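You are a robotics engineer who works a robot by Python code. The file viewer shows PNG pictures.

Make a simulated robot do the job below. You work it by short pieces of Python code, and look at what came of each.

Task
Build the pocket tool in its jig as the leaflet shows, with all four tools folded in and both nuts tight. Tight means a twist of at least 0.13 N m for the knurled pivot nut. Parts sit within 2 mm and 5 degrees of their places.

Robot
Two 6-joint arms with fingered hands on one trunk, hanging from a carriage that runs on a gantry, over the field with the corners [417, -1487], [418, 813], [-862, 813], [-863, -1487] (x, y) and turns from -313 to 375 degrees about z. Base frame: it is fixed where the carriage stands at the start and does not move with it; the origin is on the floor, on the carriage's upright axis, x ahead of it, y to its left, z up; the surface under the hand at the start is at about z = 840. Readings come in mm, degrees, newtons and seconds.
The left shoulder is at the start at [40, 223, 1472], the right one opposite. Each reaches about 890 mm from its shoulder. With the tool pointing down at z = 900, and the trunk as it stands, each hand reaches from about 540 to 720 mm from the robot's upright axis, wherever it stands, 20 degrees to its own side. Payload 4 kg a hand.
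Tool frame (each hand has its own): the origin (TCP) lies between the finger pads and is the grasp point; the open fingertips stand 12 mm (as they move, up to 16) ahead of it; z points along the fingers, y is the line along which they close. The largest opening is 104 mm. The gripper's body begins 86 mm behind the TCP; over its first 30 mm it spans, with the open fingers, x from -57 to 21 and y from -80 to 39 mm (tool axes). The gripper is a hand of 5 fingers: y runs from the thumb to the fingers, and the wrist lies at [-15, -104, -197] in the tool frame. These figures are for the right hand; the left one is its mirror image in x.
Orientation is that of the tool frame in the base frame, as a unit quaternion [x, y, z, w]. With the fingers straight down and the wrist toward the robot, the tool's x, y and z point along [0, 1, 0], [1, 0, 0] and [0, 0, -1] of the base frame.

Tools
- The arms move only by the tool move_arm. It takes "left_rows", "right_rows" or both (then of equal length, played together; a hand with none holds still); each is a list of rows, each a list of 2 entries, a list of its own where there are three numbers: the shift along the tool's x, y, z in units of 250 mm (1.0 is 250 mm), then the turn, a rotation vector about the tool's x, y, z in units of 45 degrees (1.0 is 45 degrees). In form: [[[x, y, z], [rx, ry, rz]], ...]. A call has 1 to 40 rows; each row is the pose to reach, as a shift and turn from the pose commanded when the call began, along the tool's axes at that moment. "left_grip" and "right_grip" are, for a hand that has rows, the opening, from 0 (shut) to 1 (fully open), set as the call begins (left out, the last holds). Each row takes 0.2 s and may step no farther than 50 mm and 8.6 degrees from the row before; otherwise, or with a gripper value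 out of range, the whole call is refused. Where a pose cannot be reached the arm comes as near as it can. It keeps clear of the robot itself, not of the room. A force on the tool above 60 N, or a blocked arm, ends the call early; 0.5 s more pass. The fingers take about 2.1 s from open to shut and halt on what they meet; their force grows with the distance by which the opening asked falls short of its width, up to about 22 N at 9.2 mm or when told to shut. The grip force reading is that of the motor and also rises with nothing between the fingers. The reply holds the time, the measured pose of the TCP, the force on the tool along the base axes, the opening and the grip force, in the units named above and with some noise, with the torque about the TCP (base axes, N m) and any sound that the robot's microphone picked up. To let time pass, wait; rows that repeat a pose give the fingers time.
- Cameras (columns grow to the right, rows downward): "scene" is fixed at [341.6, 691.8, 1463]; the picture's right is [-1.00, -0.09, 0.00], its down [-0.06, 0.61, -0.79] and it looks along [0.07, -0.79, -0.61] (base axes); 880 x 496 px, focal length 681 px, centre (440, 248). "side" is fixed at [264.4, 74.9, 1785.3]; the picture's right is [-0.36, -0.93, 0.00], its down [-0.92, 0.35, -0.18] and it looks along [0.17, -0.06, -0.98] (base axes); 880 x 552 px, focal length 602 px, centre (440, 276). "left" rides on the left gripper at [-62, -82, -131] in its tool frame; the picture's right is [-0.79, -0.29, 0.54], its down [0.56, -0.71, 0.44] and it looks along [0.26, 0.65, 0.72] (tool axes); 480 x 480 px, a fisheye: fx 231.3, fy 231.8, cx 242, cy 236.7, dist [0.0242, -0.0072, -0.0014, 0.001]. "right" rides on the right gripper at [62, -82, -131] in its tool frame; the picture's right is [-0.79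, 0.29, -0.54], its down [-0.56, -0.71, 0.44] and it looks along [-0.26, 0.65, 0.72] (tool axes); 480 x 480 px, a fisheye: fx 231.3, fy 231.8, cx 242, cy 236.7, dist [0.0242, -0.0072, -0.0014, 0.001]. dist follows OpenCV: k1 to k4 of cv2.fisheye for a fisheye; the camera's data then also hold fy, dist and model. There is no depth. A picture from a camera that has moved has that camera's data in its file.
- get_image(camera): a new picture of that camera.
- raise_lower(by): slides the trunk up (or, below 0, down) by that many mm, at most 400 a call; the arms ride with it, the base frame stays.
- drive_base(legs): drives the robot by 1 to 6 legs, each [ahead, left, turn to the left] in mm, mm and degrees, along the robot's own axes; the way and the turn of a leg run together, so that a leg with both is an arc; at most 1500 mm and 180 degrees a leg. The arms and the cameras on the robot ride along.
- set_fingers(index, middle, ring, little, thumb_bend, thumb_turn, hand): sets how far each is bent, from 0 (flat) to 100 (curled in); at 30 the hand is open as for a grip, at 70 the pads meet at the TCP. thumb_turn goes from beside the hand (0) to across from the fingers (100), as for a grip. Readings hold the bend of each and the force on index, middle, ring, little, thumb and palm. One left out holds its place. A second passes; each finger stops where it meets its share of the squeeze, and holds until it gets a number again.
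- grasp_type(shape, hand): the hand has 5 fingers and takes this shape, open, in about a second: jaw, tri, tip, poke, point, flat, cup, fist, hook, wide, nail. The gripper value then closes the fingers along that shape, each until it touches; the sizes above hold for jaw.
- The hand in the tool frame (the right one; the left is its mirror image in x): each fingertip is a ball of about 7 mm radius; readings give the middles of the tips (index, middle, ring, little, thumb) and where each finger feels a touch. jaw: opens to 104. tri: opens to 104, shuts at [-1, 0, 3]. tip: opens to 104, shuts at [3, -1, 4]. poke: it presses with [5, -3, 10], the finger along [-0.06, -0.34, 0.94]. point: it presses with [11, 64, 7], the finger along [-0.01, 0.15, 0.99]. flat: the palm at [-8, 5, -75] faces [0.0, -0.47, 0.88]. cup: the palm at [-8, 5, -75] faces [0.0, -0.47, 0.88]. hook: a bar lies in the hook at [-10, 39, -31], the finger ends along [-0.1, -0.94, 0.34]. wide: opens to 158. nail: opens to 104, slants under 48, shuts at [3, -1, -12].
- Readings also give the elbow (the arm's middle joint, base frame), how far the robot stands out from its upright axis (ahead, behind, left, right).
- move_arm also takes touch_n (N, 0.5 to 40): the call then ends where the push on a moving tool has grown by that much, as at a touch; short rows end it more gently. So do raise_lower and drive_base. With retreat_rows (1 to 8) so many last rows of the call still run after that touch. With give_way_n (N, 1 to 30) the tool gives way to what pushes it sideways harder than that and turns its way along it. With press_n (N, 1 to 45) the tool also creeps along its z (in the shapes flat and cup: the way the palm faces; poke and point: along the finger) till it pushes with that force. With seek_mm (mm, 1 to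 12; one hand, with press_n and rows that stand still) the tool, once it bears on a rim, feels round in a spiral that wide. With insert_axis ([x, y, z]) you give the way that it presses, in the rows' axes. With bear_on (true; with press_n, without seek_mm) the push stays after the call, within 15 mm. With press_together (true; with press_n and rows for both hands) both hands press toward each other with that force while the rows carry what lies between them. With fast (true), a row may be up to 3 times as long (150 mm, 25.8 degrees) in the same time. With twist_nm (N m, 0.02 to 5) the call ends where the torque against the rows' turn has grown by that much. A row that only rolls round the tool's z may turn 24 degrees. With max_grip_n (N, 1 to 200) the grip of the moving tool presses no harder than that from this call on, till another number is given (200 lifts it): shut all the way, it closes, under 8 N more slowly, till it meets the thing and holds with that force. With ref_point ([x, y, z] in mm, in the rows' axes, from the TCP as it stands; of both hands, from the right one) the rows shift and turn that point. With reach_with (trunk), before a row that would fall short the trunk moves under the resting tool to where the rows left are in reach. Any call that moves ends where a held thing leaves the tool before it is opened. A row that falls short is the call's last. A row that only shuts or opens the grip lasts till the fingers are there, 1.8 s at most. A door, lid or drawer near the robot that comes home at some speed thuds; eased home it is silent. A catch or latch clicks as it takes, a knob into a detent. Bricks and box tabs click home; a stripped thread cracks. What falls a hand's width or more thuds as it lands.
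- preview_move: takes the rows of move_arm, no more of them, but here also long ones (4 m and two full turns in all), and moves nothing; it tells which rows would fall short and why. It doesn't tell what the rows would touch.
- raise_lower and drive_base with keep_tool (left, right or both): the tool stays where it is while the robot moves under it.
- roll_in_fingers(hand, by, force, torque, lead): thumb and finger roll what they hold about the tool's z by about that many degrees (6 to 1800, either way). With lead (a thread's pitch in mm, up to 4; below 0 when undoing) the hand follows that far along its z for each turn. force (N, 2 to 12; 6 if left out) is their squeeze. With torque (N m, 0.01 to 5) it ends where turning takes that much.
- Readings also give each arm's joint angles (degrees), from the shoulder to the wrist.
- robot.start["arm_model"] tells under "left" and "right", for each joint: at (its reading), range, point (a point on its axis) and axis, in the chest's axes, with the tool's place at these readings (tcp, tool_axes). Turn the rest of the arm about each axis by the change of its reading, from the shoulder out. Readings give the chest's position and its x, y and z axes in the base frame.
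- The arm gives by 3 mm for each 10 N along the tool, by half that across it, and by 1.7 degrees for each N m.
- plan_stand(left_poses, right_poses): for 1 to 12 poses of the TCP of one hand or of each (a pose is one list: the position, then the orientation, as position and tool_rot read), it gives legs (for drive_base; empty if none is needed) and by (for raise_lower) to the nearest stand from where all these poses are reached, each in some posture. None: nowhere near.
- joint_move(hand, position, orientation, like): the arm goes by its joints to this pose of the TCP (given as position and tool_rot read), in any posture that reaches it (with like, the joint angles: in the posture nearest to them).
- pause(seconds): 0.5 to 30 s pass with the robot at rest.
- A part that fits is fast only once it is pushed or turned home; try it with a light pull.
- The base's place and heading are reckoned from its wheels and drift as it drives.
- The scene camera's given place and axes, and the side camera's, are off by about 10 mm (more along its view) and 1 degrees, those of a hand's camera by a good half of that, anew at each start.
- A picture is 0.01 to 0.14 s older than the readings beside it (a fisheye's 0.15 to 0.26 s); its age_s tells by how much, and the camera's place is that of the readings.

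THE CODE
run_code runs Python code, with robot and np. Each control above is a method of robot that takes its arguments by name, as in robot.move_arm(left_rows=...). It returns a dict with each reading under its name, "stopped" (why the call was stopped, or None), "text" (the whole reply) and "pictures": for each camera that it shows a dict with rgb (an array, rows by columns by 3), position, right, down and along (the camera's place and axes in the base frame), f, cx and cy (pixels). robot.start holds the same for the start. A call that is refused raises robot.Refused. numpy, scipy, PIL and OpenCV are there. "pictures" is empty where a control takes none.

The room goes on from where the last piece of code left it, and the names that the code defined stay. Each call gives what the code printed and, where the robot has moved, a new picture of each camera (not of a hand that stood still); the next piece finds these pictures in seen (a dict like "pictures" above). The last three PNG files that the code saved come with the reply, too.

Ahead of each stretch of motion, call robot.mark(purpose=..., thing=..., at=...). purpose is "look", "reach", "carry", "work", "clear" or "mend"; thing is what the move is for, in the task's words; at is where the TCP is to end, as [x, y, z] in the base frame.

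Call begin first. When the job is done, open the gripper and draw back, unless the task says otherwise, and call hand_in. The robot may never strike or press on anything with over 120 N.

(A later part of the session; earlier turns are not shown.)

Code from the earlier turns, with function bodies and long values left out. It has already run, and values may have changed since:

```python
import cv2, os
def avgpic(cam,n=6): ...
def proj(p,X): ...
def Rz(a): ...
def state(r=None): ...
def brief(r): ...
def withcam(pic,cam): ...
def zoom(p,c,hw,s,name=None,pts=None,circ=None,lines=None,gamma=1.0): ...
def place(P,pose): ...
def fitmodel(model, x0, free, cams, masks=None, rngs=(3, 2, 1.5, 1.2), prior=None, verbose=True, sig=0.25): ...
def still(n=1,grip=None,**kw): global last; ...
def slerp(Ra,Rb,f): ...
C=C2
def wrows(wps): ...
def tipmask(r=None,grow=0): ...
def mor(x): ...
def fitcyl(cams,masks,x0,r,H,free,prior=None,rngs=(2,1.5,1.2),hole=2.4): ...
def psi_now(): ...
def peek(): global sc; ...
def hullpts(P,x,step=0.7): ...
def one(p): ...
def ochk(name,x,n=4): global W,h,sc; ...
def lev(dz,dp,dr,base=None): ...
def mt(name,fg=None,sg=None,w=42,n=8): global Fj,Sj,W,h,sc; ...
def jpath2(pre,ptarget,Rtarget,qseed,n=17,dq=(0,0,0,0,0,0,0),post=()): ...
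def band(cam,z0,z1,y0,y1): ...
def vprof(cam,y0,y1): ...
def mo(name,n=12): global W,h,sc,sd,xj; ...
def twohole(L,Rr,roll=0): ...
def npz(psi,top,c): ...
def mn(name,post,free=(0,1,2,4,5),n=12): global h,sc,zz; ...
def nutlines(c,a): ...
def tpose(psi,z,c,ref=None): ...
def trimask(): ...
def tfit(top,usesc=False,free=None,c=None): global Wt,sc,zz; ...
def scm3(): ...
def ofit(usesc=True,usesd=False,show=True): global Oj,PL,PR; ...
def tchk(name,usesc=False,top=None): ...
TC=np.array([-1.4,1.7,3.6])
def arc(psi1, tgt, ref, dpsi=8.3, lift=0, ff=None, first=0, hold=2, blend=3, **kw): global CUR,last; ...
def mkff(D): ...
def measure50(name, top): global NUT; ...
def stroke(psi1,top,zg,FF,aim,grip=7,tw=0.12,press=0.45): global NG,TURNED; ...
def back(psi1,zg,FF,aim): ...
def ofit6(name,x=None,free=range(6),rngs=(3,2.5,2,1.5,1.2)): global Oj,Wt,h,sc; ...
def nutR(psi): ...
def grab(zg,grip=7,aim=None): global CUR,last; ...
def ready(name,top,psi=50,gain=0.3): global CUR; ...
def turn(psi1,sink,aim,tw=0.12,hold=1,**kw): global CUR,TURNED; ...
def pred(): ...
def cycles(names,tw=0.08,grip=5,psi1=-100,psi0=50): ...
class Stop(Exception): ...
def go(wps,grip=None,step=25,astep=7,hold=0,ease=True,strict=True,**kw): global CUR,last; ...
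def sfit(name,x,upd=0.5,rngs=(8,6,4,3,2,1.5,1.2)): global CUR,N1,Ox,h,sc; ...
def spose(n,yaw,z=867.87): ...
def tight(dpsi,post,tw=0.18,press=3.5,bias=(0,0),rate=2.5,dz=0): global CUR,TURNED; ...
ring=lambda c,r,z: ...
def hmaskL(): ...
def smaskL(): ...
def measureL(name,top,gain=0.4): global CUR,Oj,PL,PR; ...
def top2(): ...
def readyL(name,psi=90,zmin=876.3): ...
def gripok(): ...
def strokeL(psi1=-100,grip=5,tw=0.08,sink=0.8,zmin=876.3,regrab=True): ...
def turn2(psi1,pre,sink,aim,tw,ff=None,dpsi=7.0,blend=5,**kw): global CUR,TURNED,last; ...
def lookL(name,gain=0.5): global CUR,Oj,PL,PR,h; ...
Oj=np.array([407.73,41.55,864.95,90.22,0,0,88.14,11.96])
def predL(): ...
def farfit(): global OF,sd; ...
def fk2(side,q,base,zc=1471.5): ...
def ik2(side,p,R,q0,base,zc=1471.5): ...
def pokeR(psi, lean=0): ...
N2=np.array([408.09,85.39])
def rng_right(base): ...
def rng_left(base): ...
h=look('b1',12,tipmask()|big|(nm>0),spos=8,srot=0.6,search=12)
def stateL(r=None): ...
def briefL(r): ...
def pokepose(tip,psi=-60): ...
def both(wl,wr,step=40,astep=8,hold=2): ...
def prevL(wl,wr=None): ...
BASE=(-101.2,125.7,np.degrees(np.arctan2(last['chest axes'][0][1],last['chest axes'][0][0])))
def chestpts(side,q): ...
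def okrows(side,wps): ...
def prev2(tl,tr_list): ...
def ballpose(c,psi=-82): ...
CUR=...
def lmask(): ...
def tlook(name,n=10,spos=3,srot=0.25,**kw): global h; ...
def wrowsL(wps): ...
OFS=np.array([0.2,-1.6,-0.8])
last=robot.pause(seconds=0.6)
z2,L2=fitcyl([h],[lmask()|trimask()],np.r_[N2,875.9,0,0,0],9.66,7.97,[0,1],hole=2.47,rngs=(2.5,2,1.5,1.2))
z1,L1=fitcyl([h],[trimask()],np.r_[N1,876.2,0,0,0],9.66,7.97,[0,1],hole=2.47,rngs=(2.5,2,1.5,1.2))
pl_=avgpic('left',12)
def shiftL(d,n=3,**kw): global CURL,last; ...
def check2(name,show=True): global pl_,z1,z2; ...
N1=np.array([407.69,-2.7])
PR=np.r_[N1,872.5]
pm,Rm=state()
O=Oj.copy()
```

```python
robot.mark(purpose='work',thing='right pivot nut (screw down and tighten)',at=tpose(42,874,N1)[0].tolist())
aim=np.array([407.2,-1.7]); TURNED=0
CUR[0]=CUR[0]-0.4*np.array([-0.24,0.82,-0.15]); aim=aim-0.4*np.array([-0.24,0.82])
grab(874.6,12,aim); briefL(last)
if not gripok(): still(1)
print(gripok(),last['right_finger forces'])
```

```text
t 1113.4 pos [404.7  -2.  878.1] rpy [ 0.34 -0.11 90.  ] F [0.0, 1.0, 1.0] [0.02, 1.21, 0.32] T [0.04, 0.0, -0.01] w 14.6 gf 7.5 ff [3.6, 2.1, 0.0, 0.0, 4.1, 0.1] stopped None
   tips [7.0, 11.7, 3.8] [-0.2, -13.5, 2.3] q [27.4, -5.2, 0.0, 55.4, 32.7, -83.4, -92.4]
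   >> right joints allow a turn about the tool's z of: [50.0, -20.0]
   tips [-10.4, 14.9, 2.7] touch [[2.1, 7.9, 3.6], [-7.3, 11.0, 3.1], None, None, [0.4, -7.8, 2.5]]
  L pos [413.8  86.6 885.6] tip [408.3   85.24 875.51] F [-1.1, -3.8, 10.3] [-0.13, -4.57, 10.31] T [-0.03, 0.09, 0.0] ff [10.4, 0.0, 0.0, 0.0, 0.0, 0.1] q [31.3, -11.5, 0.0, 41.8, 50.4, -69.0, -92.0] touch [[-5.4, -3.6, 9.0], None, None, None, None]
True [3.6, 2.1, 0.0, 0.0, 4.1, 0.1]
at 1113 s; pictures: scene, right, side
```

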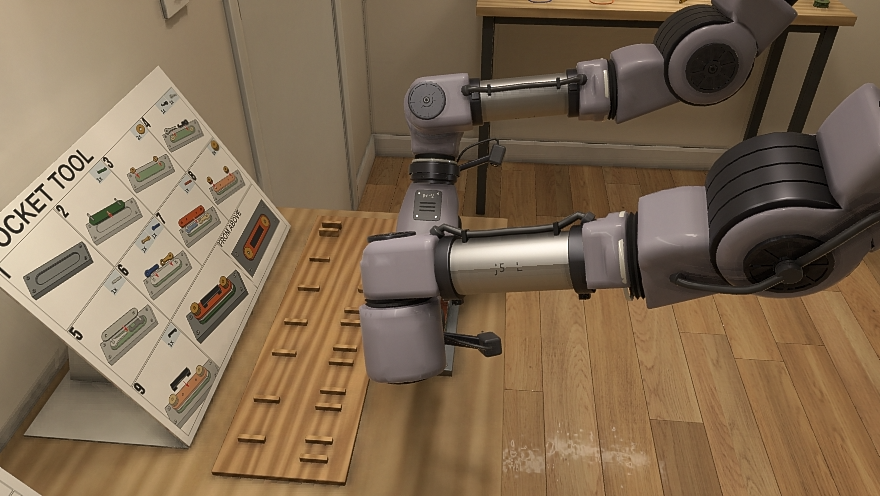

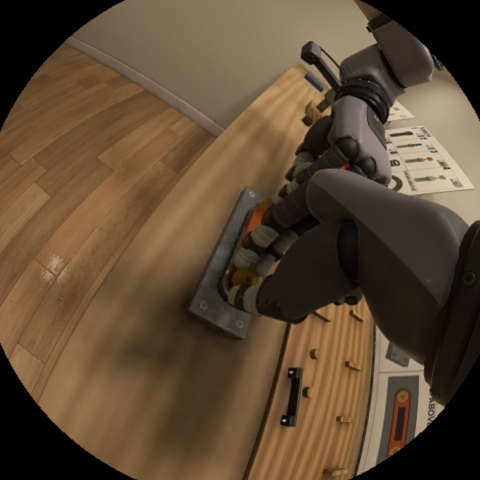

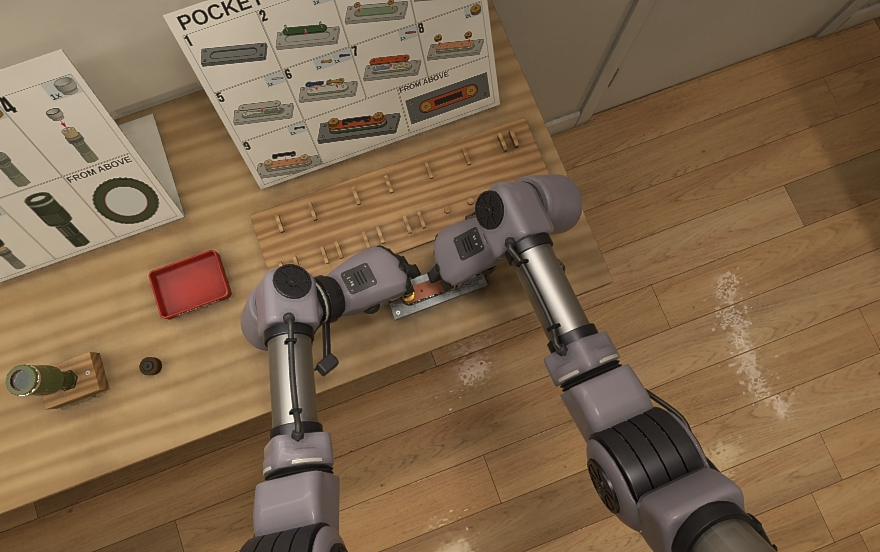

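```python
s=turn2(42,0.8,0.1,aim,0.085); briefL(last)
```

```text
t 1115.7 pos [401.1   1.4 877.2] rpy [ 0.4  -0.09 48.16] F [0.1, 0.7, -0.4]  T [-0.01, 0.0, 0.03] w 12.6 gf 12.0 ff [3.3, 7.0, 0.0, 0.0, 8.4, 0.0] stopped stopped in row 8 (right hand): the torque grew by the amount asked; the commanded pose is now the measured one
   tips [5.4, 6.8, 3.0] [0.9, -11.1, 1.7] q [12.0, -9.2, 0.0, 76.0, 20.6, -64.3, -54.1]
   >> right joints allow a turn about the tool's z of: [10.0, -70.0]
   >> stopped in row 8 (right hand): the torque grew by the amount asked; the commanded pose is now the measured one
   turned 42 [[5.4, 6.8, 3.0], [-10.4, 14.9, 2.7], [-26.6, -5.2, -65.9], [-42.6, -7.5, -70.4], [0.9, -11.1, 1.7]] [[1.3, 6.1, 2.9], [-9.1, 11.3, 3.1], None, None, [-1.9, -6.6, 1.7]]
  L pos [413.8  87.7 884.4] tip [408.3   86.34 874.31] F [0.6, 1.0, 0.6]  T [-0.04, 0.0, -0.01] ff [0.3, 0.0, 0.0, 0.0, 0.0, 0.0] q [31.3, -11.5, 0.0, 41.9, 50.3, -69.1, -91.9] touch None
at 1116 s; pictures: scene, right, side
```

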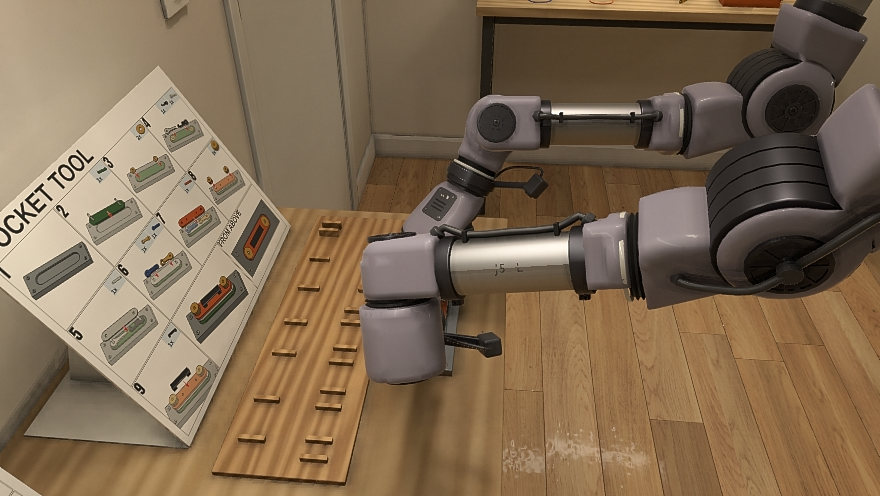

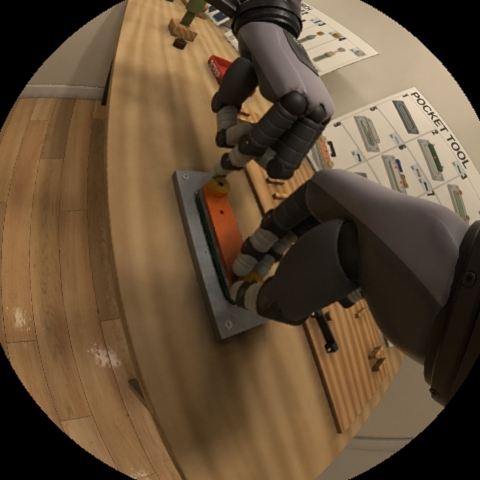

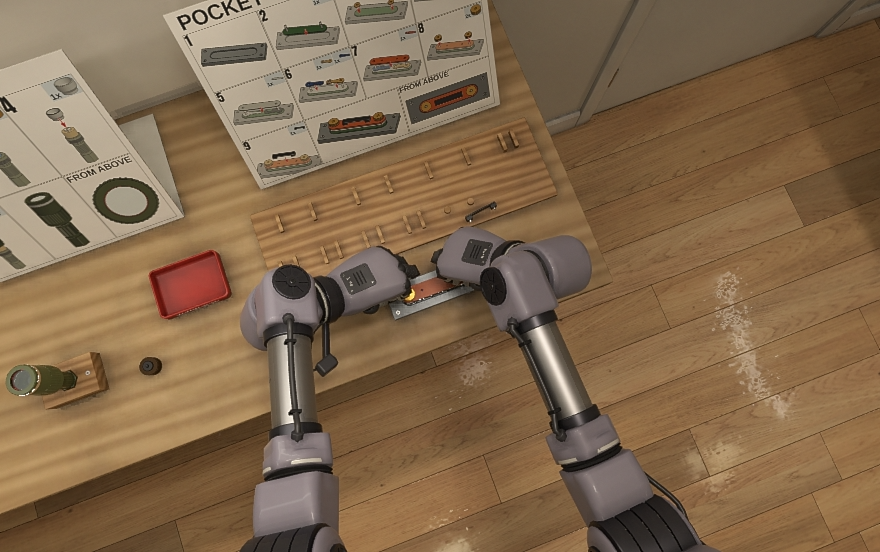

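```python
pm,Rm=state(); CUR=[pm+np.array([0.6,-1.0,-0.3]),Rm]
tlook('b6',12); print('seen-meas',CUR[0]-pm)
O=Oj.copy(); O[:6]=[407.9,41.4,864.95,89.75,0,0]
nm=np.zeros((480,480),np.uint8); cv2.circle(nm,(250,278),22,1,-1)
u=proj(h,np.r_[N2,872.]); cv2.circle(nm,(int(u[0]),int(u[1])),14,1,-1)
O=fitmodel(mor,O,[0,1,3],[h],[tipmask()|trimask()|(nm>0)|lmask()],rngs=(3,2,1.5,1.2))
print(place(np.array([[-44,0],[44,0]]),O))
u=proj(h,[408,41,868]); zoom(h,(round(u[0]),round(u[1])),(60,80),6,'a.png',gamma=0.6,lines=[place(mor(O)[0],O)])
pl_=avgpic('left',12); zoom(pl_,(262,275),(50,70),7,'b.png',gamma=0.55)
```

```text
loc d [ 0.14  0.4   2.25 -0.09 -0.18 -0.07] sd [0.49 0.57 0.26] n 287 med 0.15 tool [403.53   0.54 876.42] [ 0.32 -0.19 48.12]
   seen - expected [ 1.83  0.14 -0.48] [ 0.01 -0.13 -0.04]
seen-meas [ 2.43 -0.86 -0.78]
fit [408.88  41.29 864.95  90.05   0.     0.    88.14  11.96] sd [0.06 0.14 0.14] [(103, 0.12)]
[[408.92  -2.71 864.95]
 [408.84  85.29 864.95]]
at 1116 s; pictures: a.png, b.png
```

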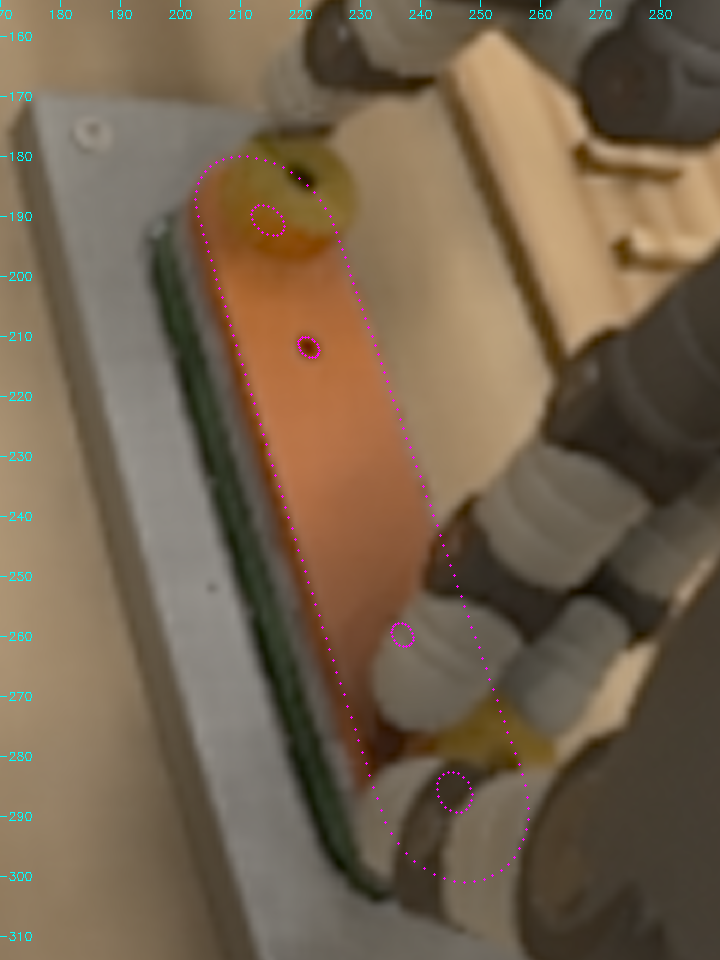

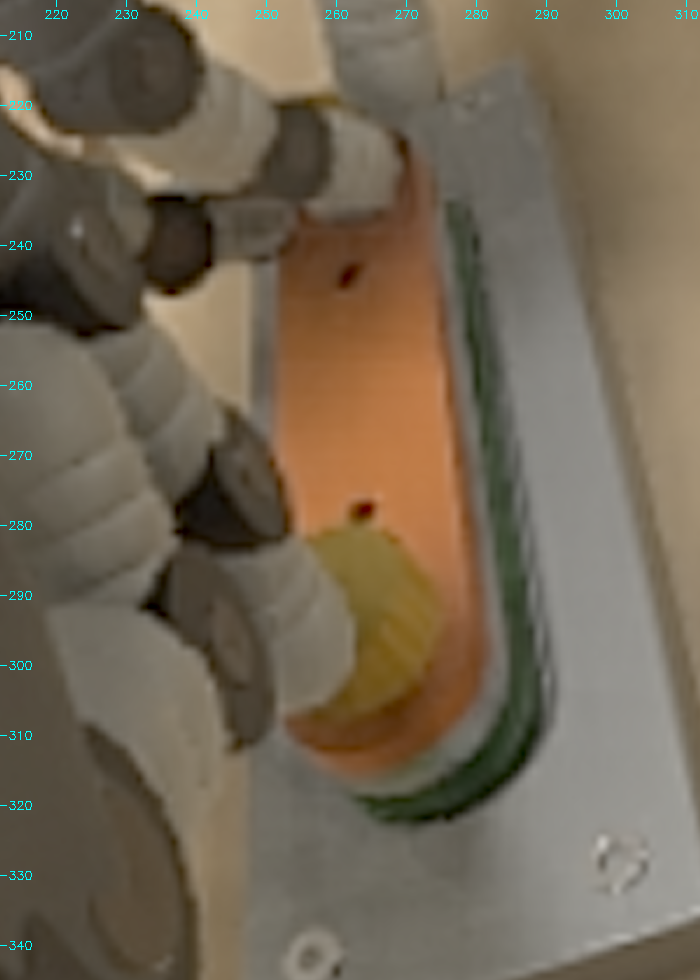

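```python
print(last['text'])
```

```text
time: 1115.7
left_position: [413.8, 87.7, 884.4]
left_tool_rot: [0.982, 0.069, -0.019, 0.177]
left_ft_force: [0.6, 1.0, 0.6]
left_wrist_torque: [-0.04, 0.0, -0.01]
left_grip_width: 0.0
left_grasp_force: 0.0
left_shape: poke
left_bend: [75.0, 93.0, 95.0, 96.0, 100.0, 100.0]
left_finger forces: [0.3, 0.0, 0.0, 0.0, 0.0, 0.0]
left_fingertips: [[-5.2, -11.5, -2.3], [9.8, -3.9, -47.7], [26.2, -6.5, -54.5], [42.1, -8.8, -61.7], [-6.5, -3.2, -41.6]]
left_joint angles: [31.3, -11.5, 0.0, 41.9, 50.3, -69.1, -91.9]
left_elbow: [144.3, 278.2, 1202.3]
right_position: [401.1, 1.4, 877.2]
right_tool_rot: [0.357, 0.934, 0.002, -0.003]
right_ft_force: [0.1, 0.7, -0.4]
right_wrist_torque: [-0.01, 0.0, 0.03]
right_grip_width: 12.6
right_grasp_force: 12.0
right_shape: tri
right_bend: [71.0, 64.0, 100.0, 100.0, 65.0, 100.0]
right_finger forces: [3.3, 7.0, 0.0, 0.0, 8.4, 0.0]
right_fingertips: [[5.4, 6.8, 3.0], [-10.4, 14.9, 2.7], [-26.6, -5.2, -65.9], [-42.6, -7.5, -70.4], [0.9, -11.1, 1.7]]
right_touch: [[1.3, 6.1, 2.9], [-9.1, 11.3, 3.1], -, -, [-1.9, -6.6, 1.7]]
right_joint angles: [12.0, -9.2, 0.0, 76.0, 20.6, -64.3, -54.1]
right_elbow: [37.7, -44.6, 1145.2]
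right joints allow a turn about the tool's z of: [10.0, -70.0]
trunk travel left (down, up): [-724.0, 76.0]
robot x, y, heading: [-104.8, 123.9, -1.0]
stands out: [581.0, 94.0, 288.0, 287.0]
chest position: [-101.3, 125.6, 1471.2]
chest axes: [[0.9999, -0.0157, -0.0001], [0.0157, 0.9999, 0.0001], [0.0001, -0.0001, 1.0]]
stopped in row 8 (right hand): the torque grew by the amount asked; the commanded pose is now the measured one
at 1116 s; pictures: none, as the robot has not moved
```

```python
pl,Rl=stateL(); OFSL=np.array([0.3,-0.6,-0.3]); CURL=[pl+OFSL,Rl]
BALLL=np.array([-8.9,44.0,3.3])
tl=ballpose([408.3,85.3,895.0],-82); q,e=ik2('left',ballpose([408.3,85.3,879.0],-82)[0],tl[1],last['left_joint angles'],BASE); print(q,e)
N1=np.array([408.5,-2.6])
up=(CURL[0]+[0,3,8],CURL[1])
f=[0.15,0.4,0.65,0.88,1.0]
wl=[(CURL[0]+[0,1.5,3],CURL[1]),up]+[(up[0]+(tl[0]-up[0])*a,slerp(CURL[1],tl[1],a)) for a in f]; wl+= [wl[-1]]*4
rl=wrowsL(wl); r=robot.preview_move(left_rows=rl); print(r['text'].split('\n')[0])
if r['text'].startswith('every row') and e<0.2 and q[3]>25:
    robot.mark(purpose='reach',thing='right pivot nut (new grip); left finger back onto the tight nut',at=tpose(90,875.2,N1)[0].tolist())
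    arc(90,[N1[0],N1[1],875.4],TC,lift=2,first=2,blend=4,right_grip=30/104,left_rows=rl); briefL(last); CURL=list(tl); print(last['left_fingertips'],last['left_bend'])
```

```text
[ 32.4   -7.3    0.    37.53  54.49 -69.46 -96.65] 4.744568256175262e-13
every row is in reach
t 1118.9 pos [407.2  -3.9 880.3] rpy [-0.11  0.23 90.46] F [0.0, 0.1, -0.5] [0.06, -0.04, -0.2] T [0.0, 0.0, 0.02] w 30.6 gf 0.0 ff [0.1, 0.1, 0.0, 0.0, 0.0, 0.0] stopped None
   tips [7.4, 22.5, 3.8] [-0.1, -22.9, 2.8] q [27.7, -5.2, 0.0, 55.4, 32.4, -83.6, -92.8]
   >> left joints allow a turn about the tool's z of: [10.0, -20.0]
   >> right joints allow a turn about the tool's z of: [50.0, -20.0]
  L pos [411.6 127.5 883.6] tip [406.09 126.24 873.5 ] F [0.7, 0.2, 0.1] [0.2, -0.23, 0.16] T [-0.02, 0.01, 0.01] ff [0.1, 0.0, 0.0, 0.0, 0.1, 0.0] q [28.7, -8.0, 0.0, 47.2, 51.8, -72.9, -91.4] touch None
[[-4.8, 0.6, 3.1], [9.8, -3.9, -47.7], [26.2, -6.5, -54.5], [42.1, -8.8, -61.7], [-6.5, -3.2, -41.6]] [71.0, 93.0, 95.0, 96.0, 100.0, 100.0]
at 1119 s; pictures: scene, right, left, side
```

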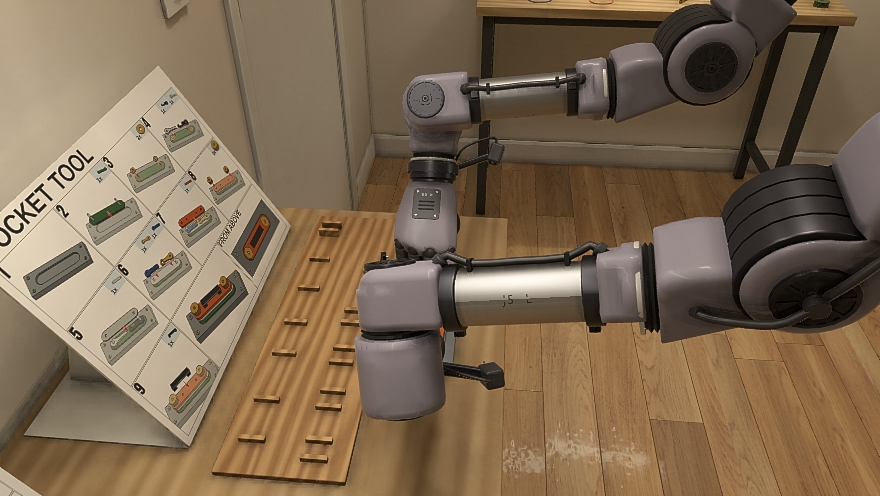

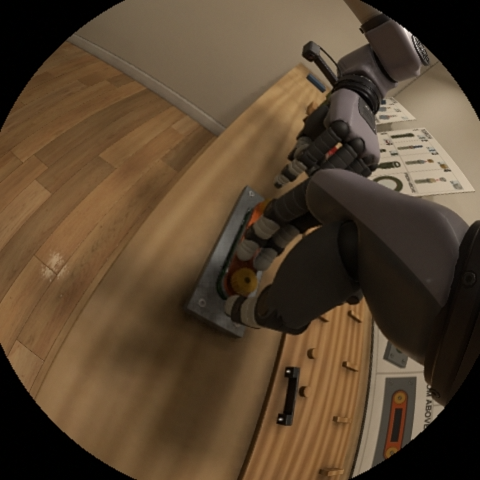

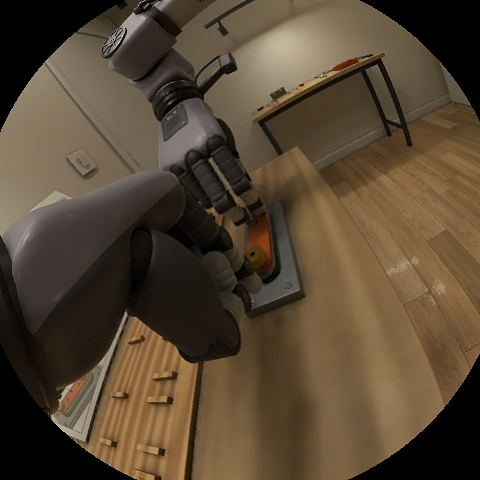

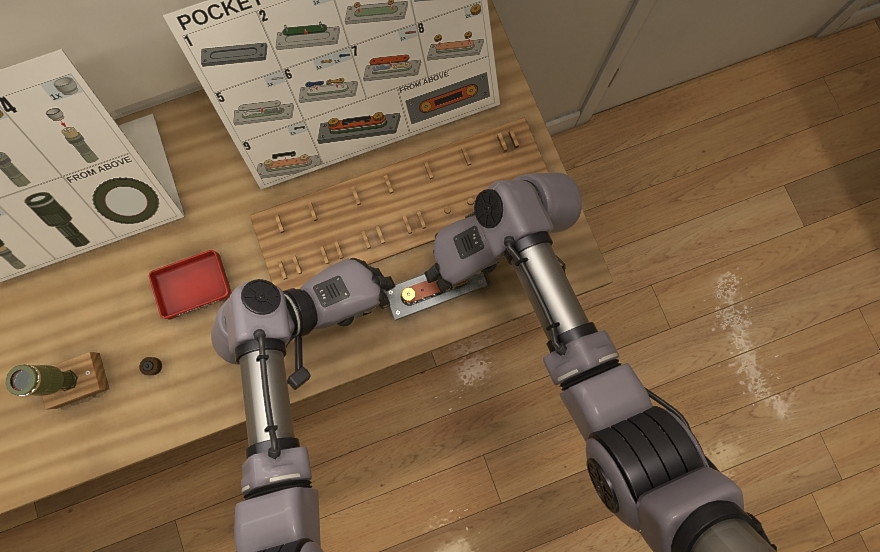

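```python
last=robot.set_fingers(index=42,hand='left'); briefL(last); print(last['left_fingertips'],last['left_bend'])
pl,Rl=stateL(); ball=pl+Rl@np.array(last['left_fingertips'][0])+OFSL; print('ball',ball)
E=[CUR[0].copy(),CUR[1].copy()]
tlook('b7',12); pm,Rm=state(); print('seen-meas',CUR[0]-pm,'centre',CUR[0]+CUR[1]@TC)
tfit(876.1,c=N1)
sd=withcam(avgpic('side',10),C['side'])
zoom(sd,(410,288),(40,30),10,'b.png',gamma=0.8,circ=[(ball,7)],pts=[np.r_[408.1,85.4,875.9]])
pl_=avgpic('left',12); pl_['position']=np.array(pl_['position'])+OFSL
zoom(pl_,(250,245),(45,45),8,'c.png',gamma=0.55,circ=[(ball,7)],pts=[np.r_[408.1,85.4,875.9]])
```

```text
L pos [411.4 127.6 883.4] tip [405.89 126.34 873.3 ] F [0.7, 0.2, -1.1] [-0.09, -0.09, 0.01] T [-0.01, -0.02, 0.0] ff [0.0, 0.0, 0.0, 0.0, 0.0, 0.0] q [28.7, -8.0, 0.0, 47.2, 51.8, -72.9, -91.4] touch None
[[-7.2, 18.6, 6.2], [9.8, -3.9, -47.7], [26.2, -6.5, -54.5], [42.1, -8.8, -61.7], [-6.5, -3.2, -41.6]] [59.0, 93.0, 95.0, 96.0, 100.0, 100.0]
ball [407.05 106.66 883.99]
loc d [-1.64  0.43  1.49  0.05 -0.13  0.17] sd [0.64 0.49 0.41] n 244 med 0.17 tool [407.96  -4.09 879.21] [-0.37  0.31 90.52]
   seen - expected [0.86 0.21 0.21] [-0.31 -0.37  0.52]
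seen-meas [ 0.86  0.01 -0.99] centre [409.37  -2.39 875.61]
cyl [408.22  -2.84 876.1    0.     0.     0.     9.66   7.97   2.47] sd [0.06 0.06] [(109, 0.18)]
   tips-nut [[-7.8, 22.2, -0.9], [9.1, 22.5, -0.6], [0.1, -23.2, 0.4]] nut in tool [-0.25  1.26  3.11]
at 1120 s; pictures: scene, left, side, a.png, b.png, c.png
```

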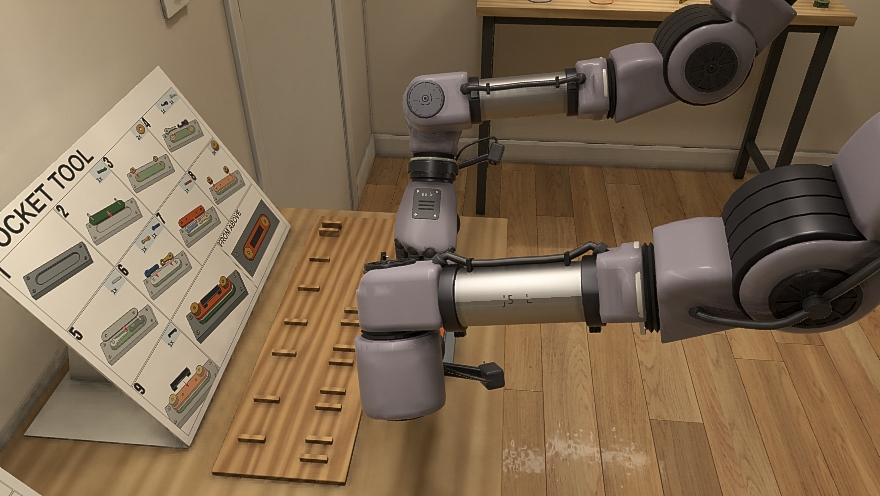

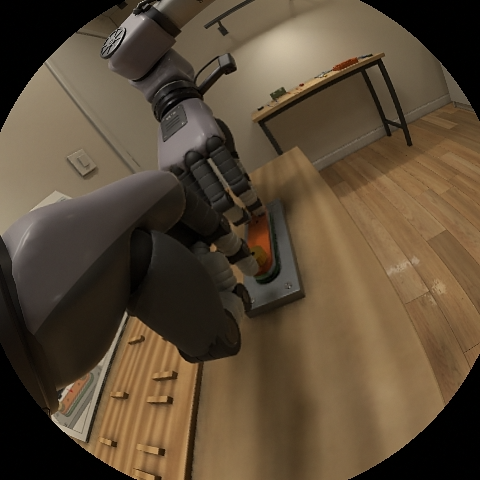

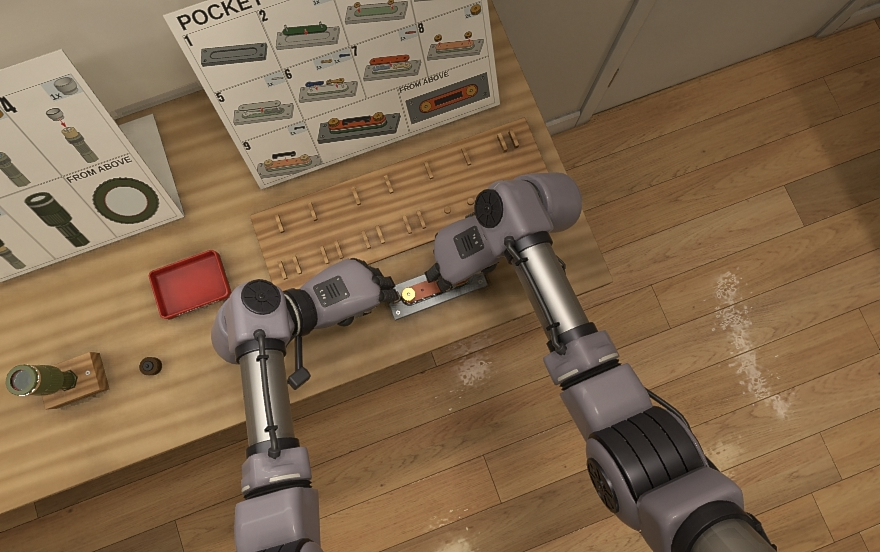

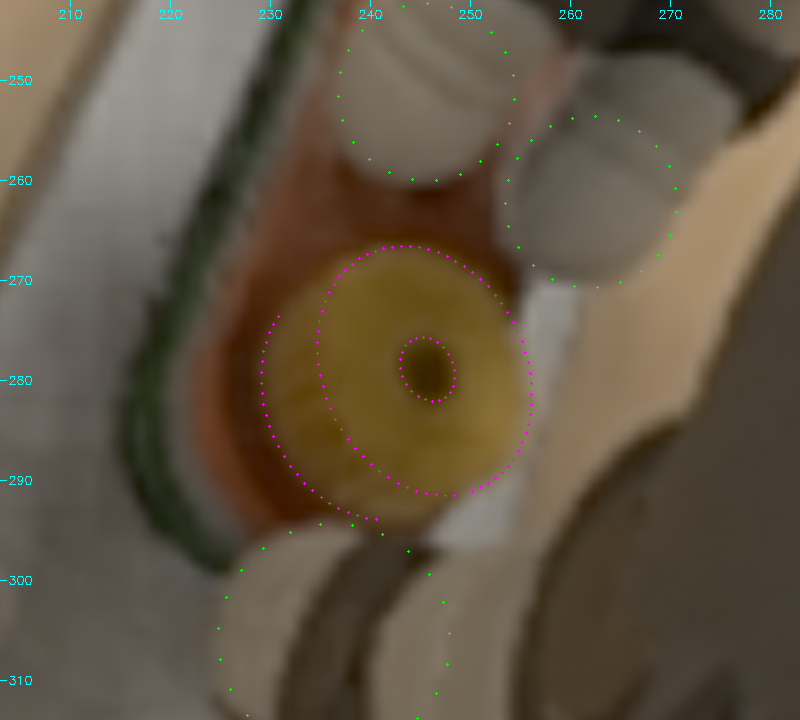

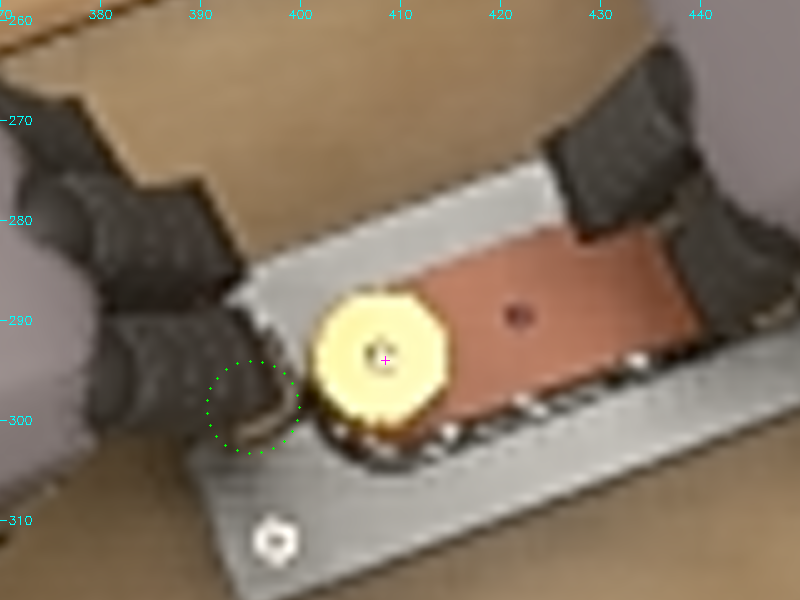

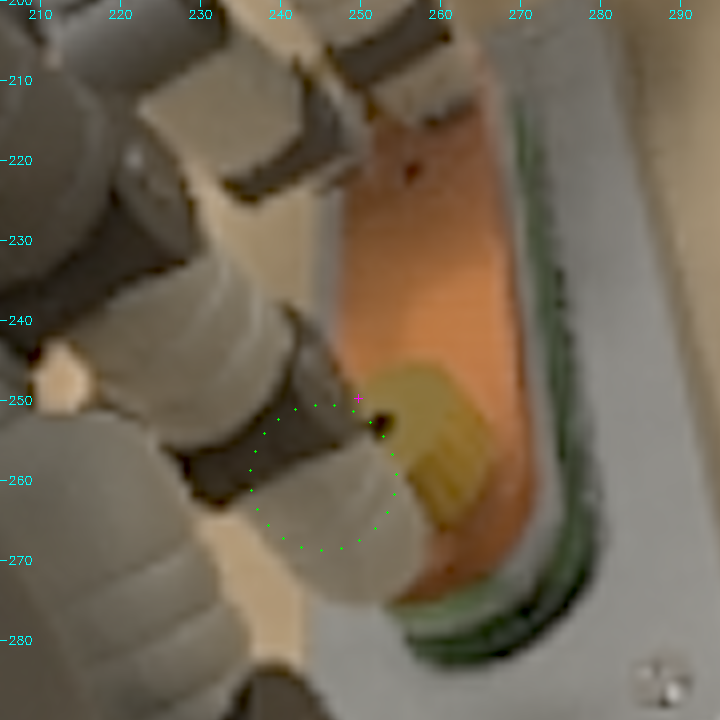

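```python
r=robot.get_image(camera='left'); print({k:v for k,v in r.items() if k not in('rgb','pictures','text')})
pl_=avgpic('left',8); pl_['position']=np.array(pl_['position'])+OFSL
zoom(pl_,(250,245),(45,45),8,'c.png',gamma=0.55,circ=[(ball,7)],pts=[np.r_[408.1,85.4,875.9]])
```

```text
{'stopped': None, 'taken': ''}
at 1120 s; pictures: c.png
```

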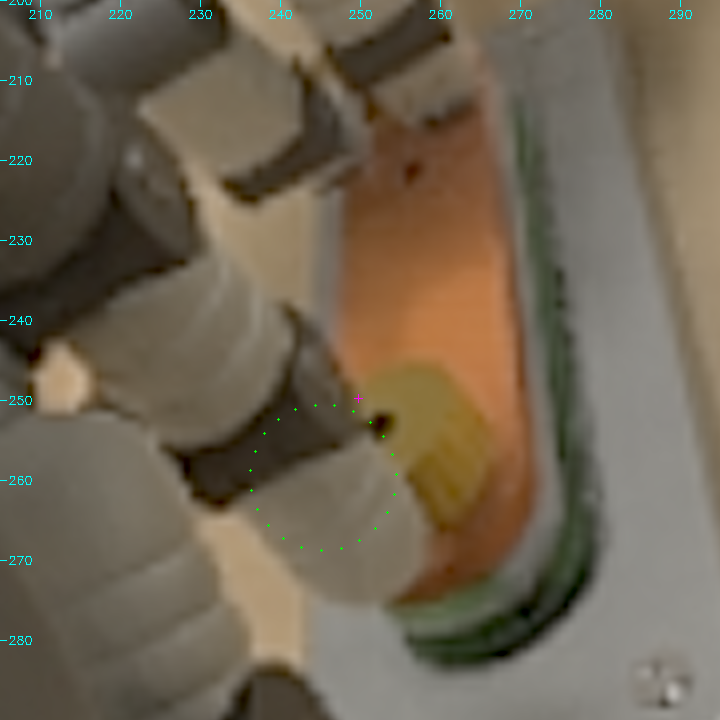

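```python
print([l for l in last['text'].split('\n') if not l.startswith(('right_','left_pos'))])
last=robot.pause(seconds=0.5); print(last['left_fingertips'],last['left_bend'],last['left_finger forces'])
```

```text
['time: 1120.1', 'left_tool_rot: [0.982, 0.067, -0.019, 0.173]', 'left_ft_force: [0.7, 0.2, -1.1]', 'left_mean force: [-0.09, -0.09, 0.01]', 'left_wrist_torque: [-0.01, -0.02, 0.0]', 'left_grip_width: 37.1', 'left_grasp_force: 0.1', 'left_shape: fingers', 'left_bend: [59.0, 93.0, 95.0, 96.0, 100.0, 100.0]', 'left_finger forces: [0.0, 0.0, 0.0, 0.0, 0.0, 0.0]', 'left_fingertips: [[-7.2, 18.6, 6.2], [9.8, -3.9, -47.7], [26.2, -6.5, -54.5], [42.1, -8.8, -61.7], [-6.5, -3.2, -41.6]]', 'left_joint angles: [28.7, -8.0, 0.0, 47.2, 51.8, -72.9, -91.4]', 'left_elbow: [130.9, 295.5, 1185.9]', 'trunk travel left (down, up): [-724.0, 76.0]', 'robot x, y, heading: [-104.9, 124.0, -1.0]', 'stands out: [578.0, 94.0, 286.0, 283.0]', 'chest position: [-101.3, 125.6, 1471.5]', 'chest axes: [[0.9999, -0.0157, 0.0], [0.0157, 0.9999, 0.0], [0.0, 0.0, 1.0]]']
[[-8.6, 31.3, 5.7], [9.8, -3.9, -47.7], [26.2, -6.5, -54.5], [42.1, -8.8, -61.7], [-6.5, -3.2, -41.6]] [51.0, 93.0, 95.0, 96.0, 100.0, 100.0] [0.0, 0.1, 0.0, 0.1, 0.1, 0.0]
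at 1121 s; pictures: scene, left, side
```

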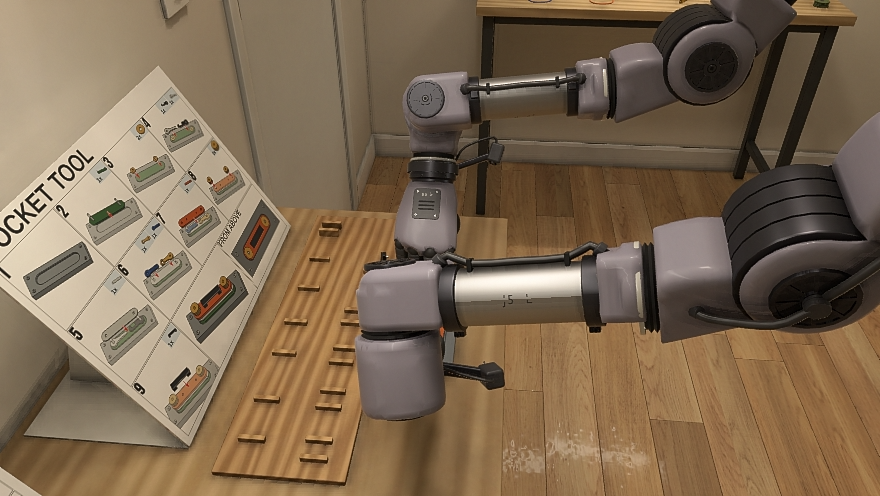

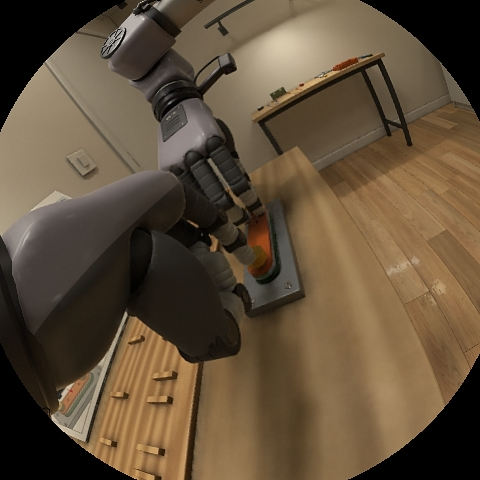

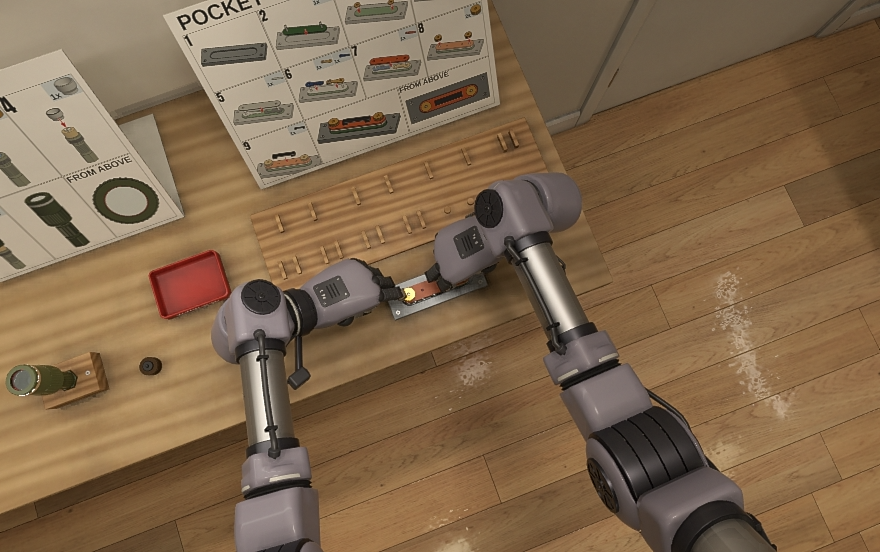

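```python
BALLL=np.array([-9.8,44.0,3.6])
pl,Rl=stateL(); b0=pl+Rl@BALLL+OFSL; print(b0); CURL=[b0-CURL[1]@BALLL,CURL[1]]
robot.mark(purpose='work',thing='pocket tool held down in the jig at the tight left nut',at=ballpose([408.3,85.5,880])[0].tolist())
tg=np.array([408.3,85.6])
wps=[ballpose(np.r_[b0[:2]+(tg-b0[:2])*min(1,(k+1)/3),z]) for k,z in enumerate([894.5,893,890.5,887.5,885,883,881.5,880.3,879.8,879.8,879.8,879.8])]
last=robot.move_arm(left_rows=wrowsL(wps)); briefL(last); CURL=list(wps[-1]); print(last['stopped'],last['left_fingertips'][0],last['left_bend'])
pl,Rl=stateL(); ball=pl+Rl@np.array(last['left_fingertips'][0])+OFSL; print('ball',ball)
sd=withcam(avgpic('side',10),C['side'])
zoom(sd,(410,288),(40,30),10,'b.png',gamma=0.8,circ=[(ball,7)],pts=[np.r_[408.1,85.4,875.9]])
pl_=avgpic('left',12); pl_['position']=np.array(pl_['position'])+OFSL
zoom(pl_,(250,240),(45,45),8,'c.png',gamma=0.55,circ=[(ball,7)],pts=[np.r_[408.1,85.4,875.9]])
```

```text
[408.38  83.54 895.14]
  L pos [411.3 129.6 871.1] tip [405.8  128.23 861.01] F [-2.1, 1.2, 7.6] [-0.18, 0.51, 5.05] T [-0.34, 0.0, -0.07] ff [6.8, 0.1, 0.0, 0.0, 0.0, 0.0] q [31.6, -7.1, 0.0, 39.5, 54.6, -70.4, -95.9] touch [[-9.0, 43.7, 10.4], None, None, None, None]
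None [-8.5, 42.6, 4.6] [42.0, 93.0, 95.0, 96.0, 100.0, 100.0]
ball [409.1  86.8 881.8]
at 1123 s; pictures: scene, left, side, b.png, c.png
```

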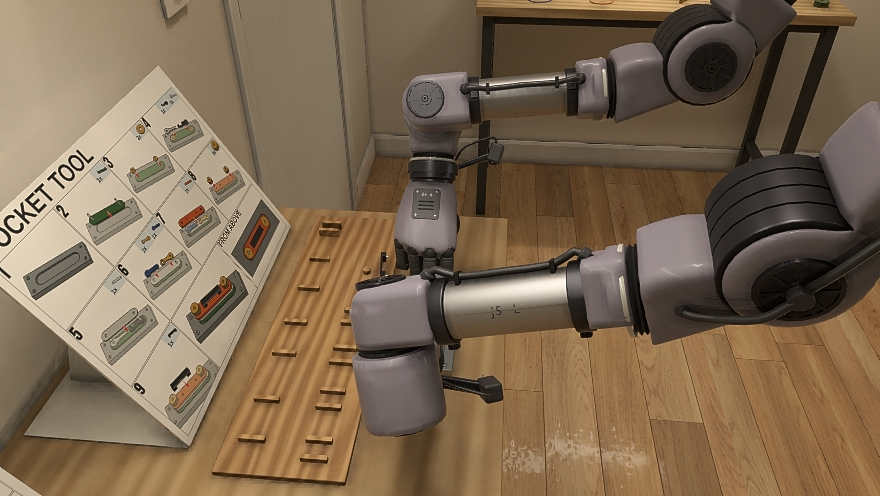

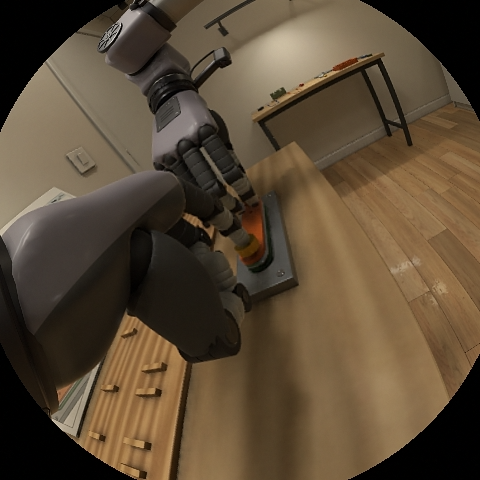

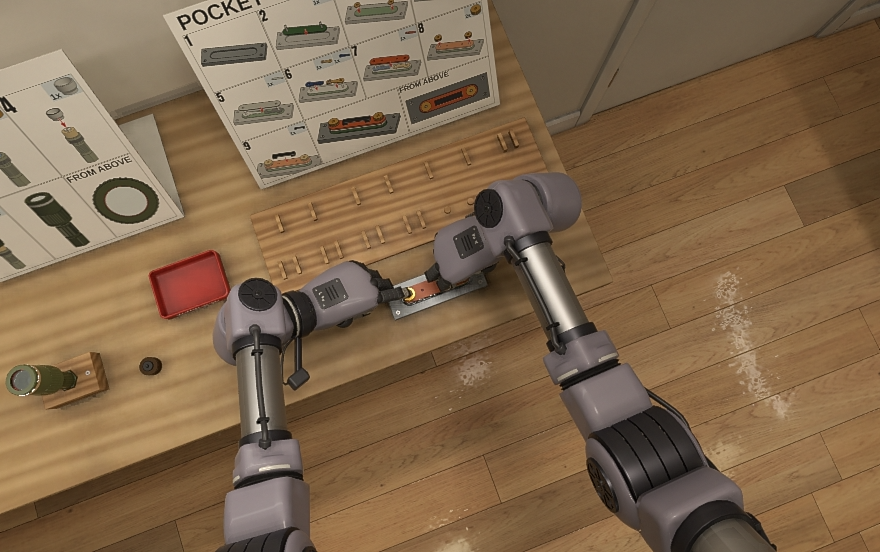

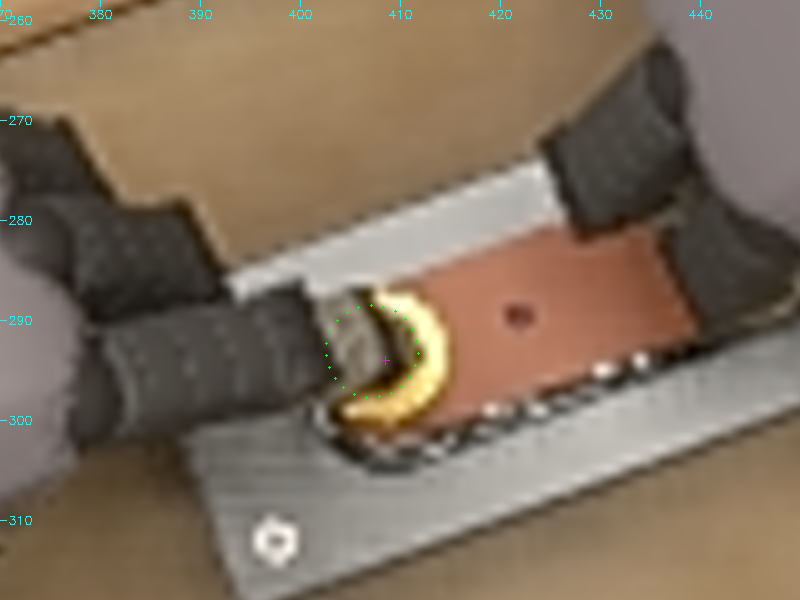

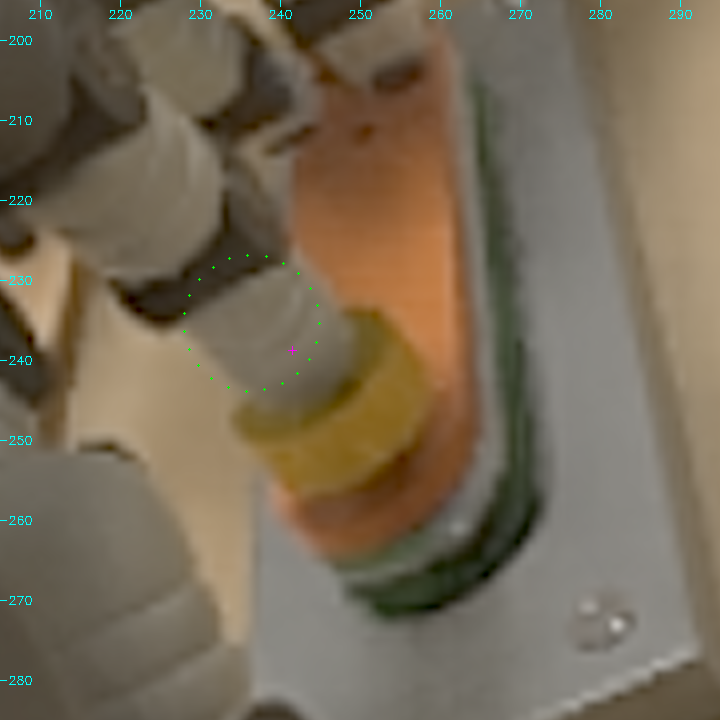

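```python
TC=np.array([-0.7,1.7,3.6])
CUR[0]=CUR[0]-0.4*np.array([0.86,0.21,0.21]); CUR[1]=Rz(-0.25)@CUR[1]
aim=np.array([408.22,-2.8])
robot.mark(purpose='work',thing='right pivot nut (tighten)',at=tpose(52,873.6,aim)[0].tolist())
t=tpose(psi_now(),874.2,aim); tl=(CURL[0]+[-0.3,0,-2.0],CURL[1])
last=robot.move_arm(right_rows=wrows([t]*6),right_grip=0.0,max_grip_n=22,left_rows=wrowsL([tl]*6)); brief(last); briefL(last); CUR=list(t); CURL=list(tl)
print(last['right_fingertips'],last['right_touch'],last['left_fingertips'][0])
```

```text
t 1125.2 pos [405.6  -3.8 878.8] rpy [ 0.46 -0.35 90.57] F [-3.2, 1.0, 0.5] [-1.19, 0.3, 0.6] T [0.03, 0.03, -0.01] w 11.5 gf 22.1 ff [11.0, 10.9, 0.0, 0.0, 20.0, 0.0] stopped None
   tips [6.3, 12.0, 4.2] [-0.3, -12.7, 1.9] q [28.2, -4.8, 0.0, 54.2, 33.2, -83.6, -93.1]
   >> left joints allow a turn about the tool's z of: [0.0, -30.0]
   >> right joints allow a turn about the tool's z of: [50.0, -20.0]
  L pos [412.2 129.7 869.6] tip [406.72 128.26 859.51] F [-0.3, 1.4, 9.1] [-0.47, 1.85, 7.29] T [-0.4, 0.03, -0.02] ff [7.7, 0.0, 0.1, 0.0, 0.0, 0.1] q [32.0, -7.0, 0.0, 38.6, 55.3, -70.2, -96.5] touch [[-10.6, 45.1, 10.4], None, None, None, None]
[[6.3, 12.0, 4.2], [-10.0, 13.6, 2.7], [-26.1, -6.0, -61.8], [-42.1, -9.0, -66.9], [-0.3, -12.7, 1.9]] [[4.4, 7.6, 4.1], [-9.0, 10.2, 2.9], None, None, [-0.6, -6.5, 2.6]] [-8.5, 42.6, 4.6]
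at 1125 s; pictures: scene, right, side
```

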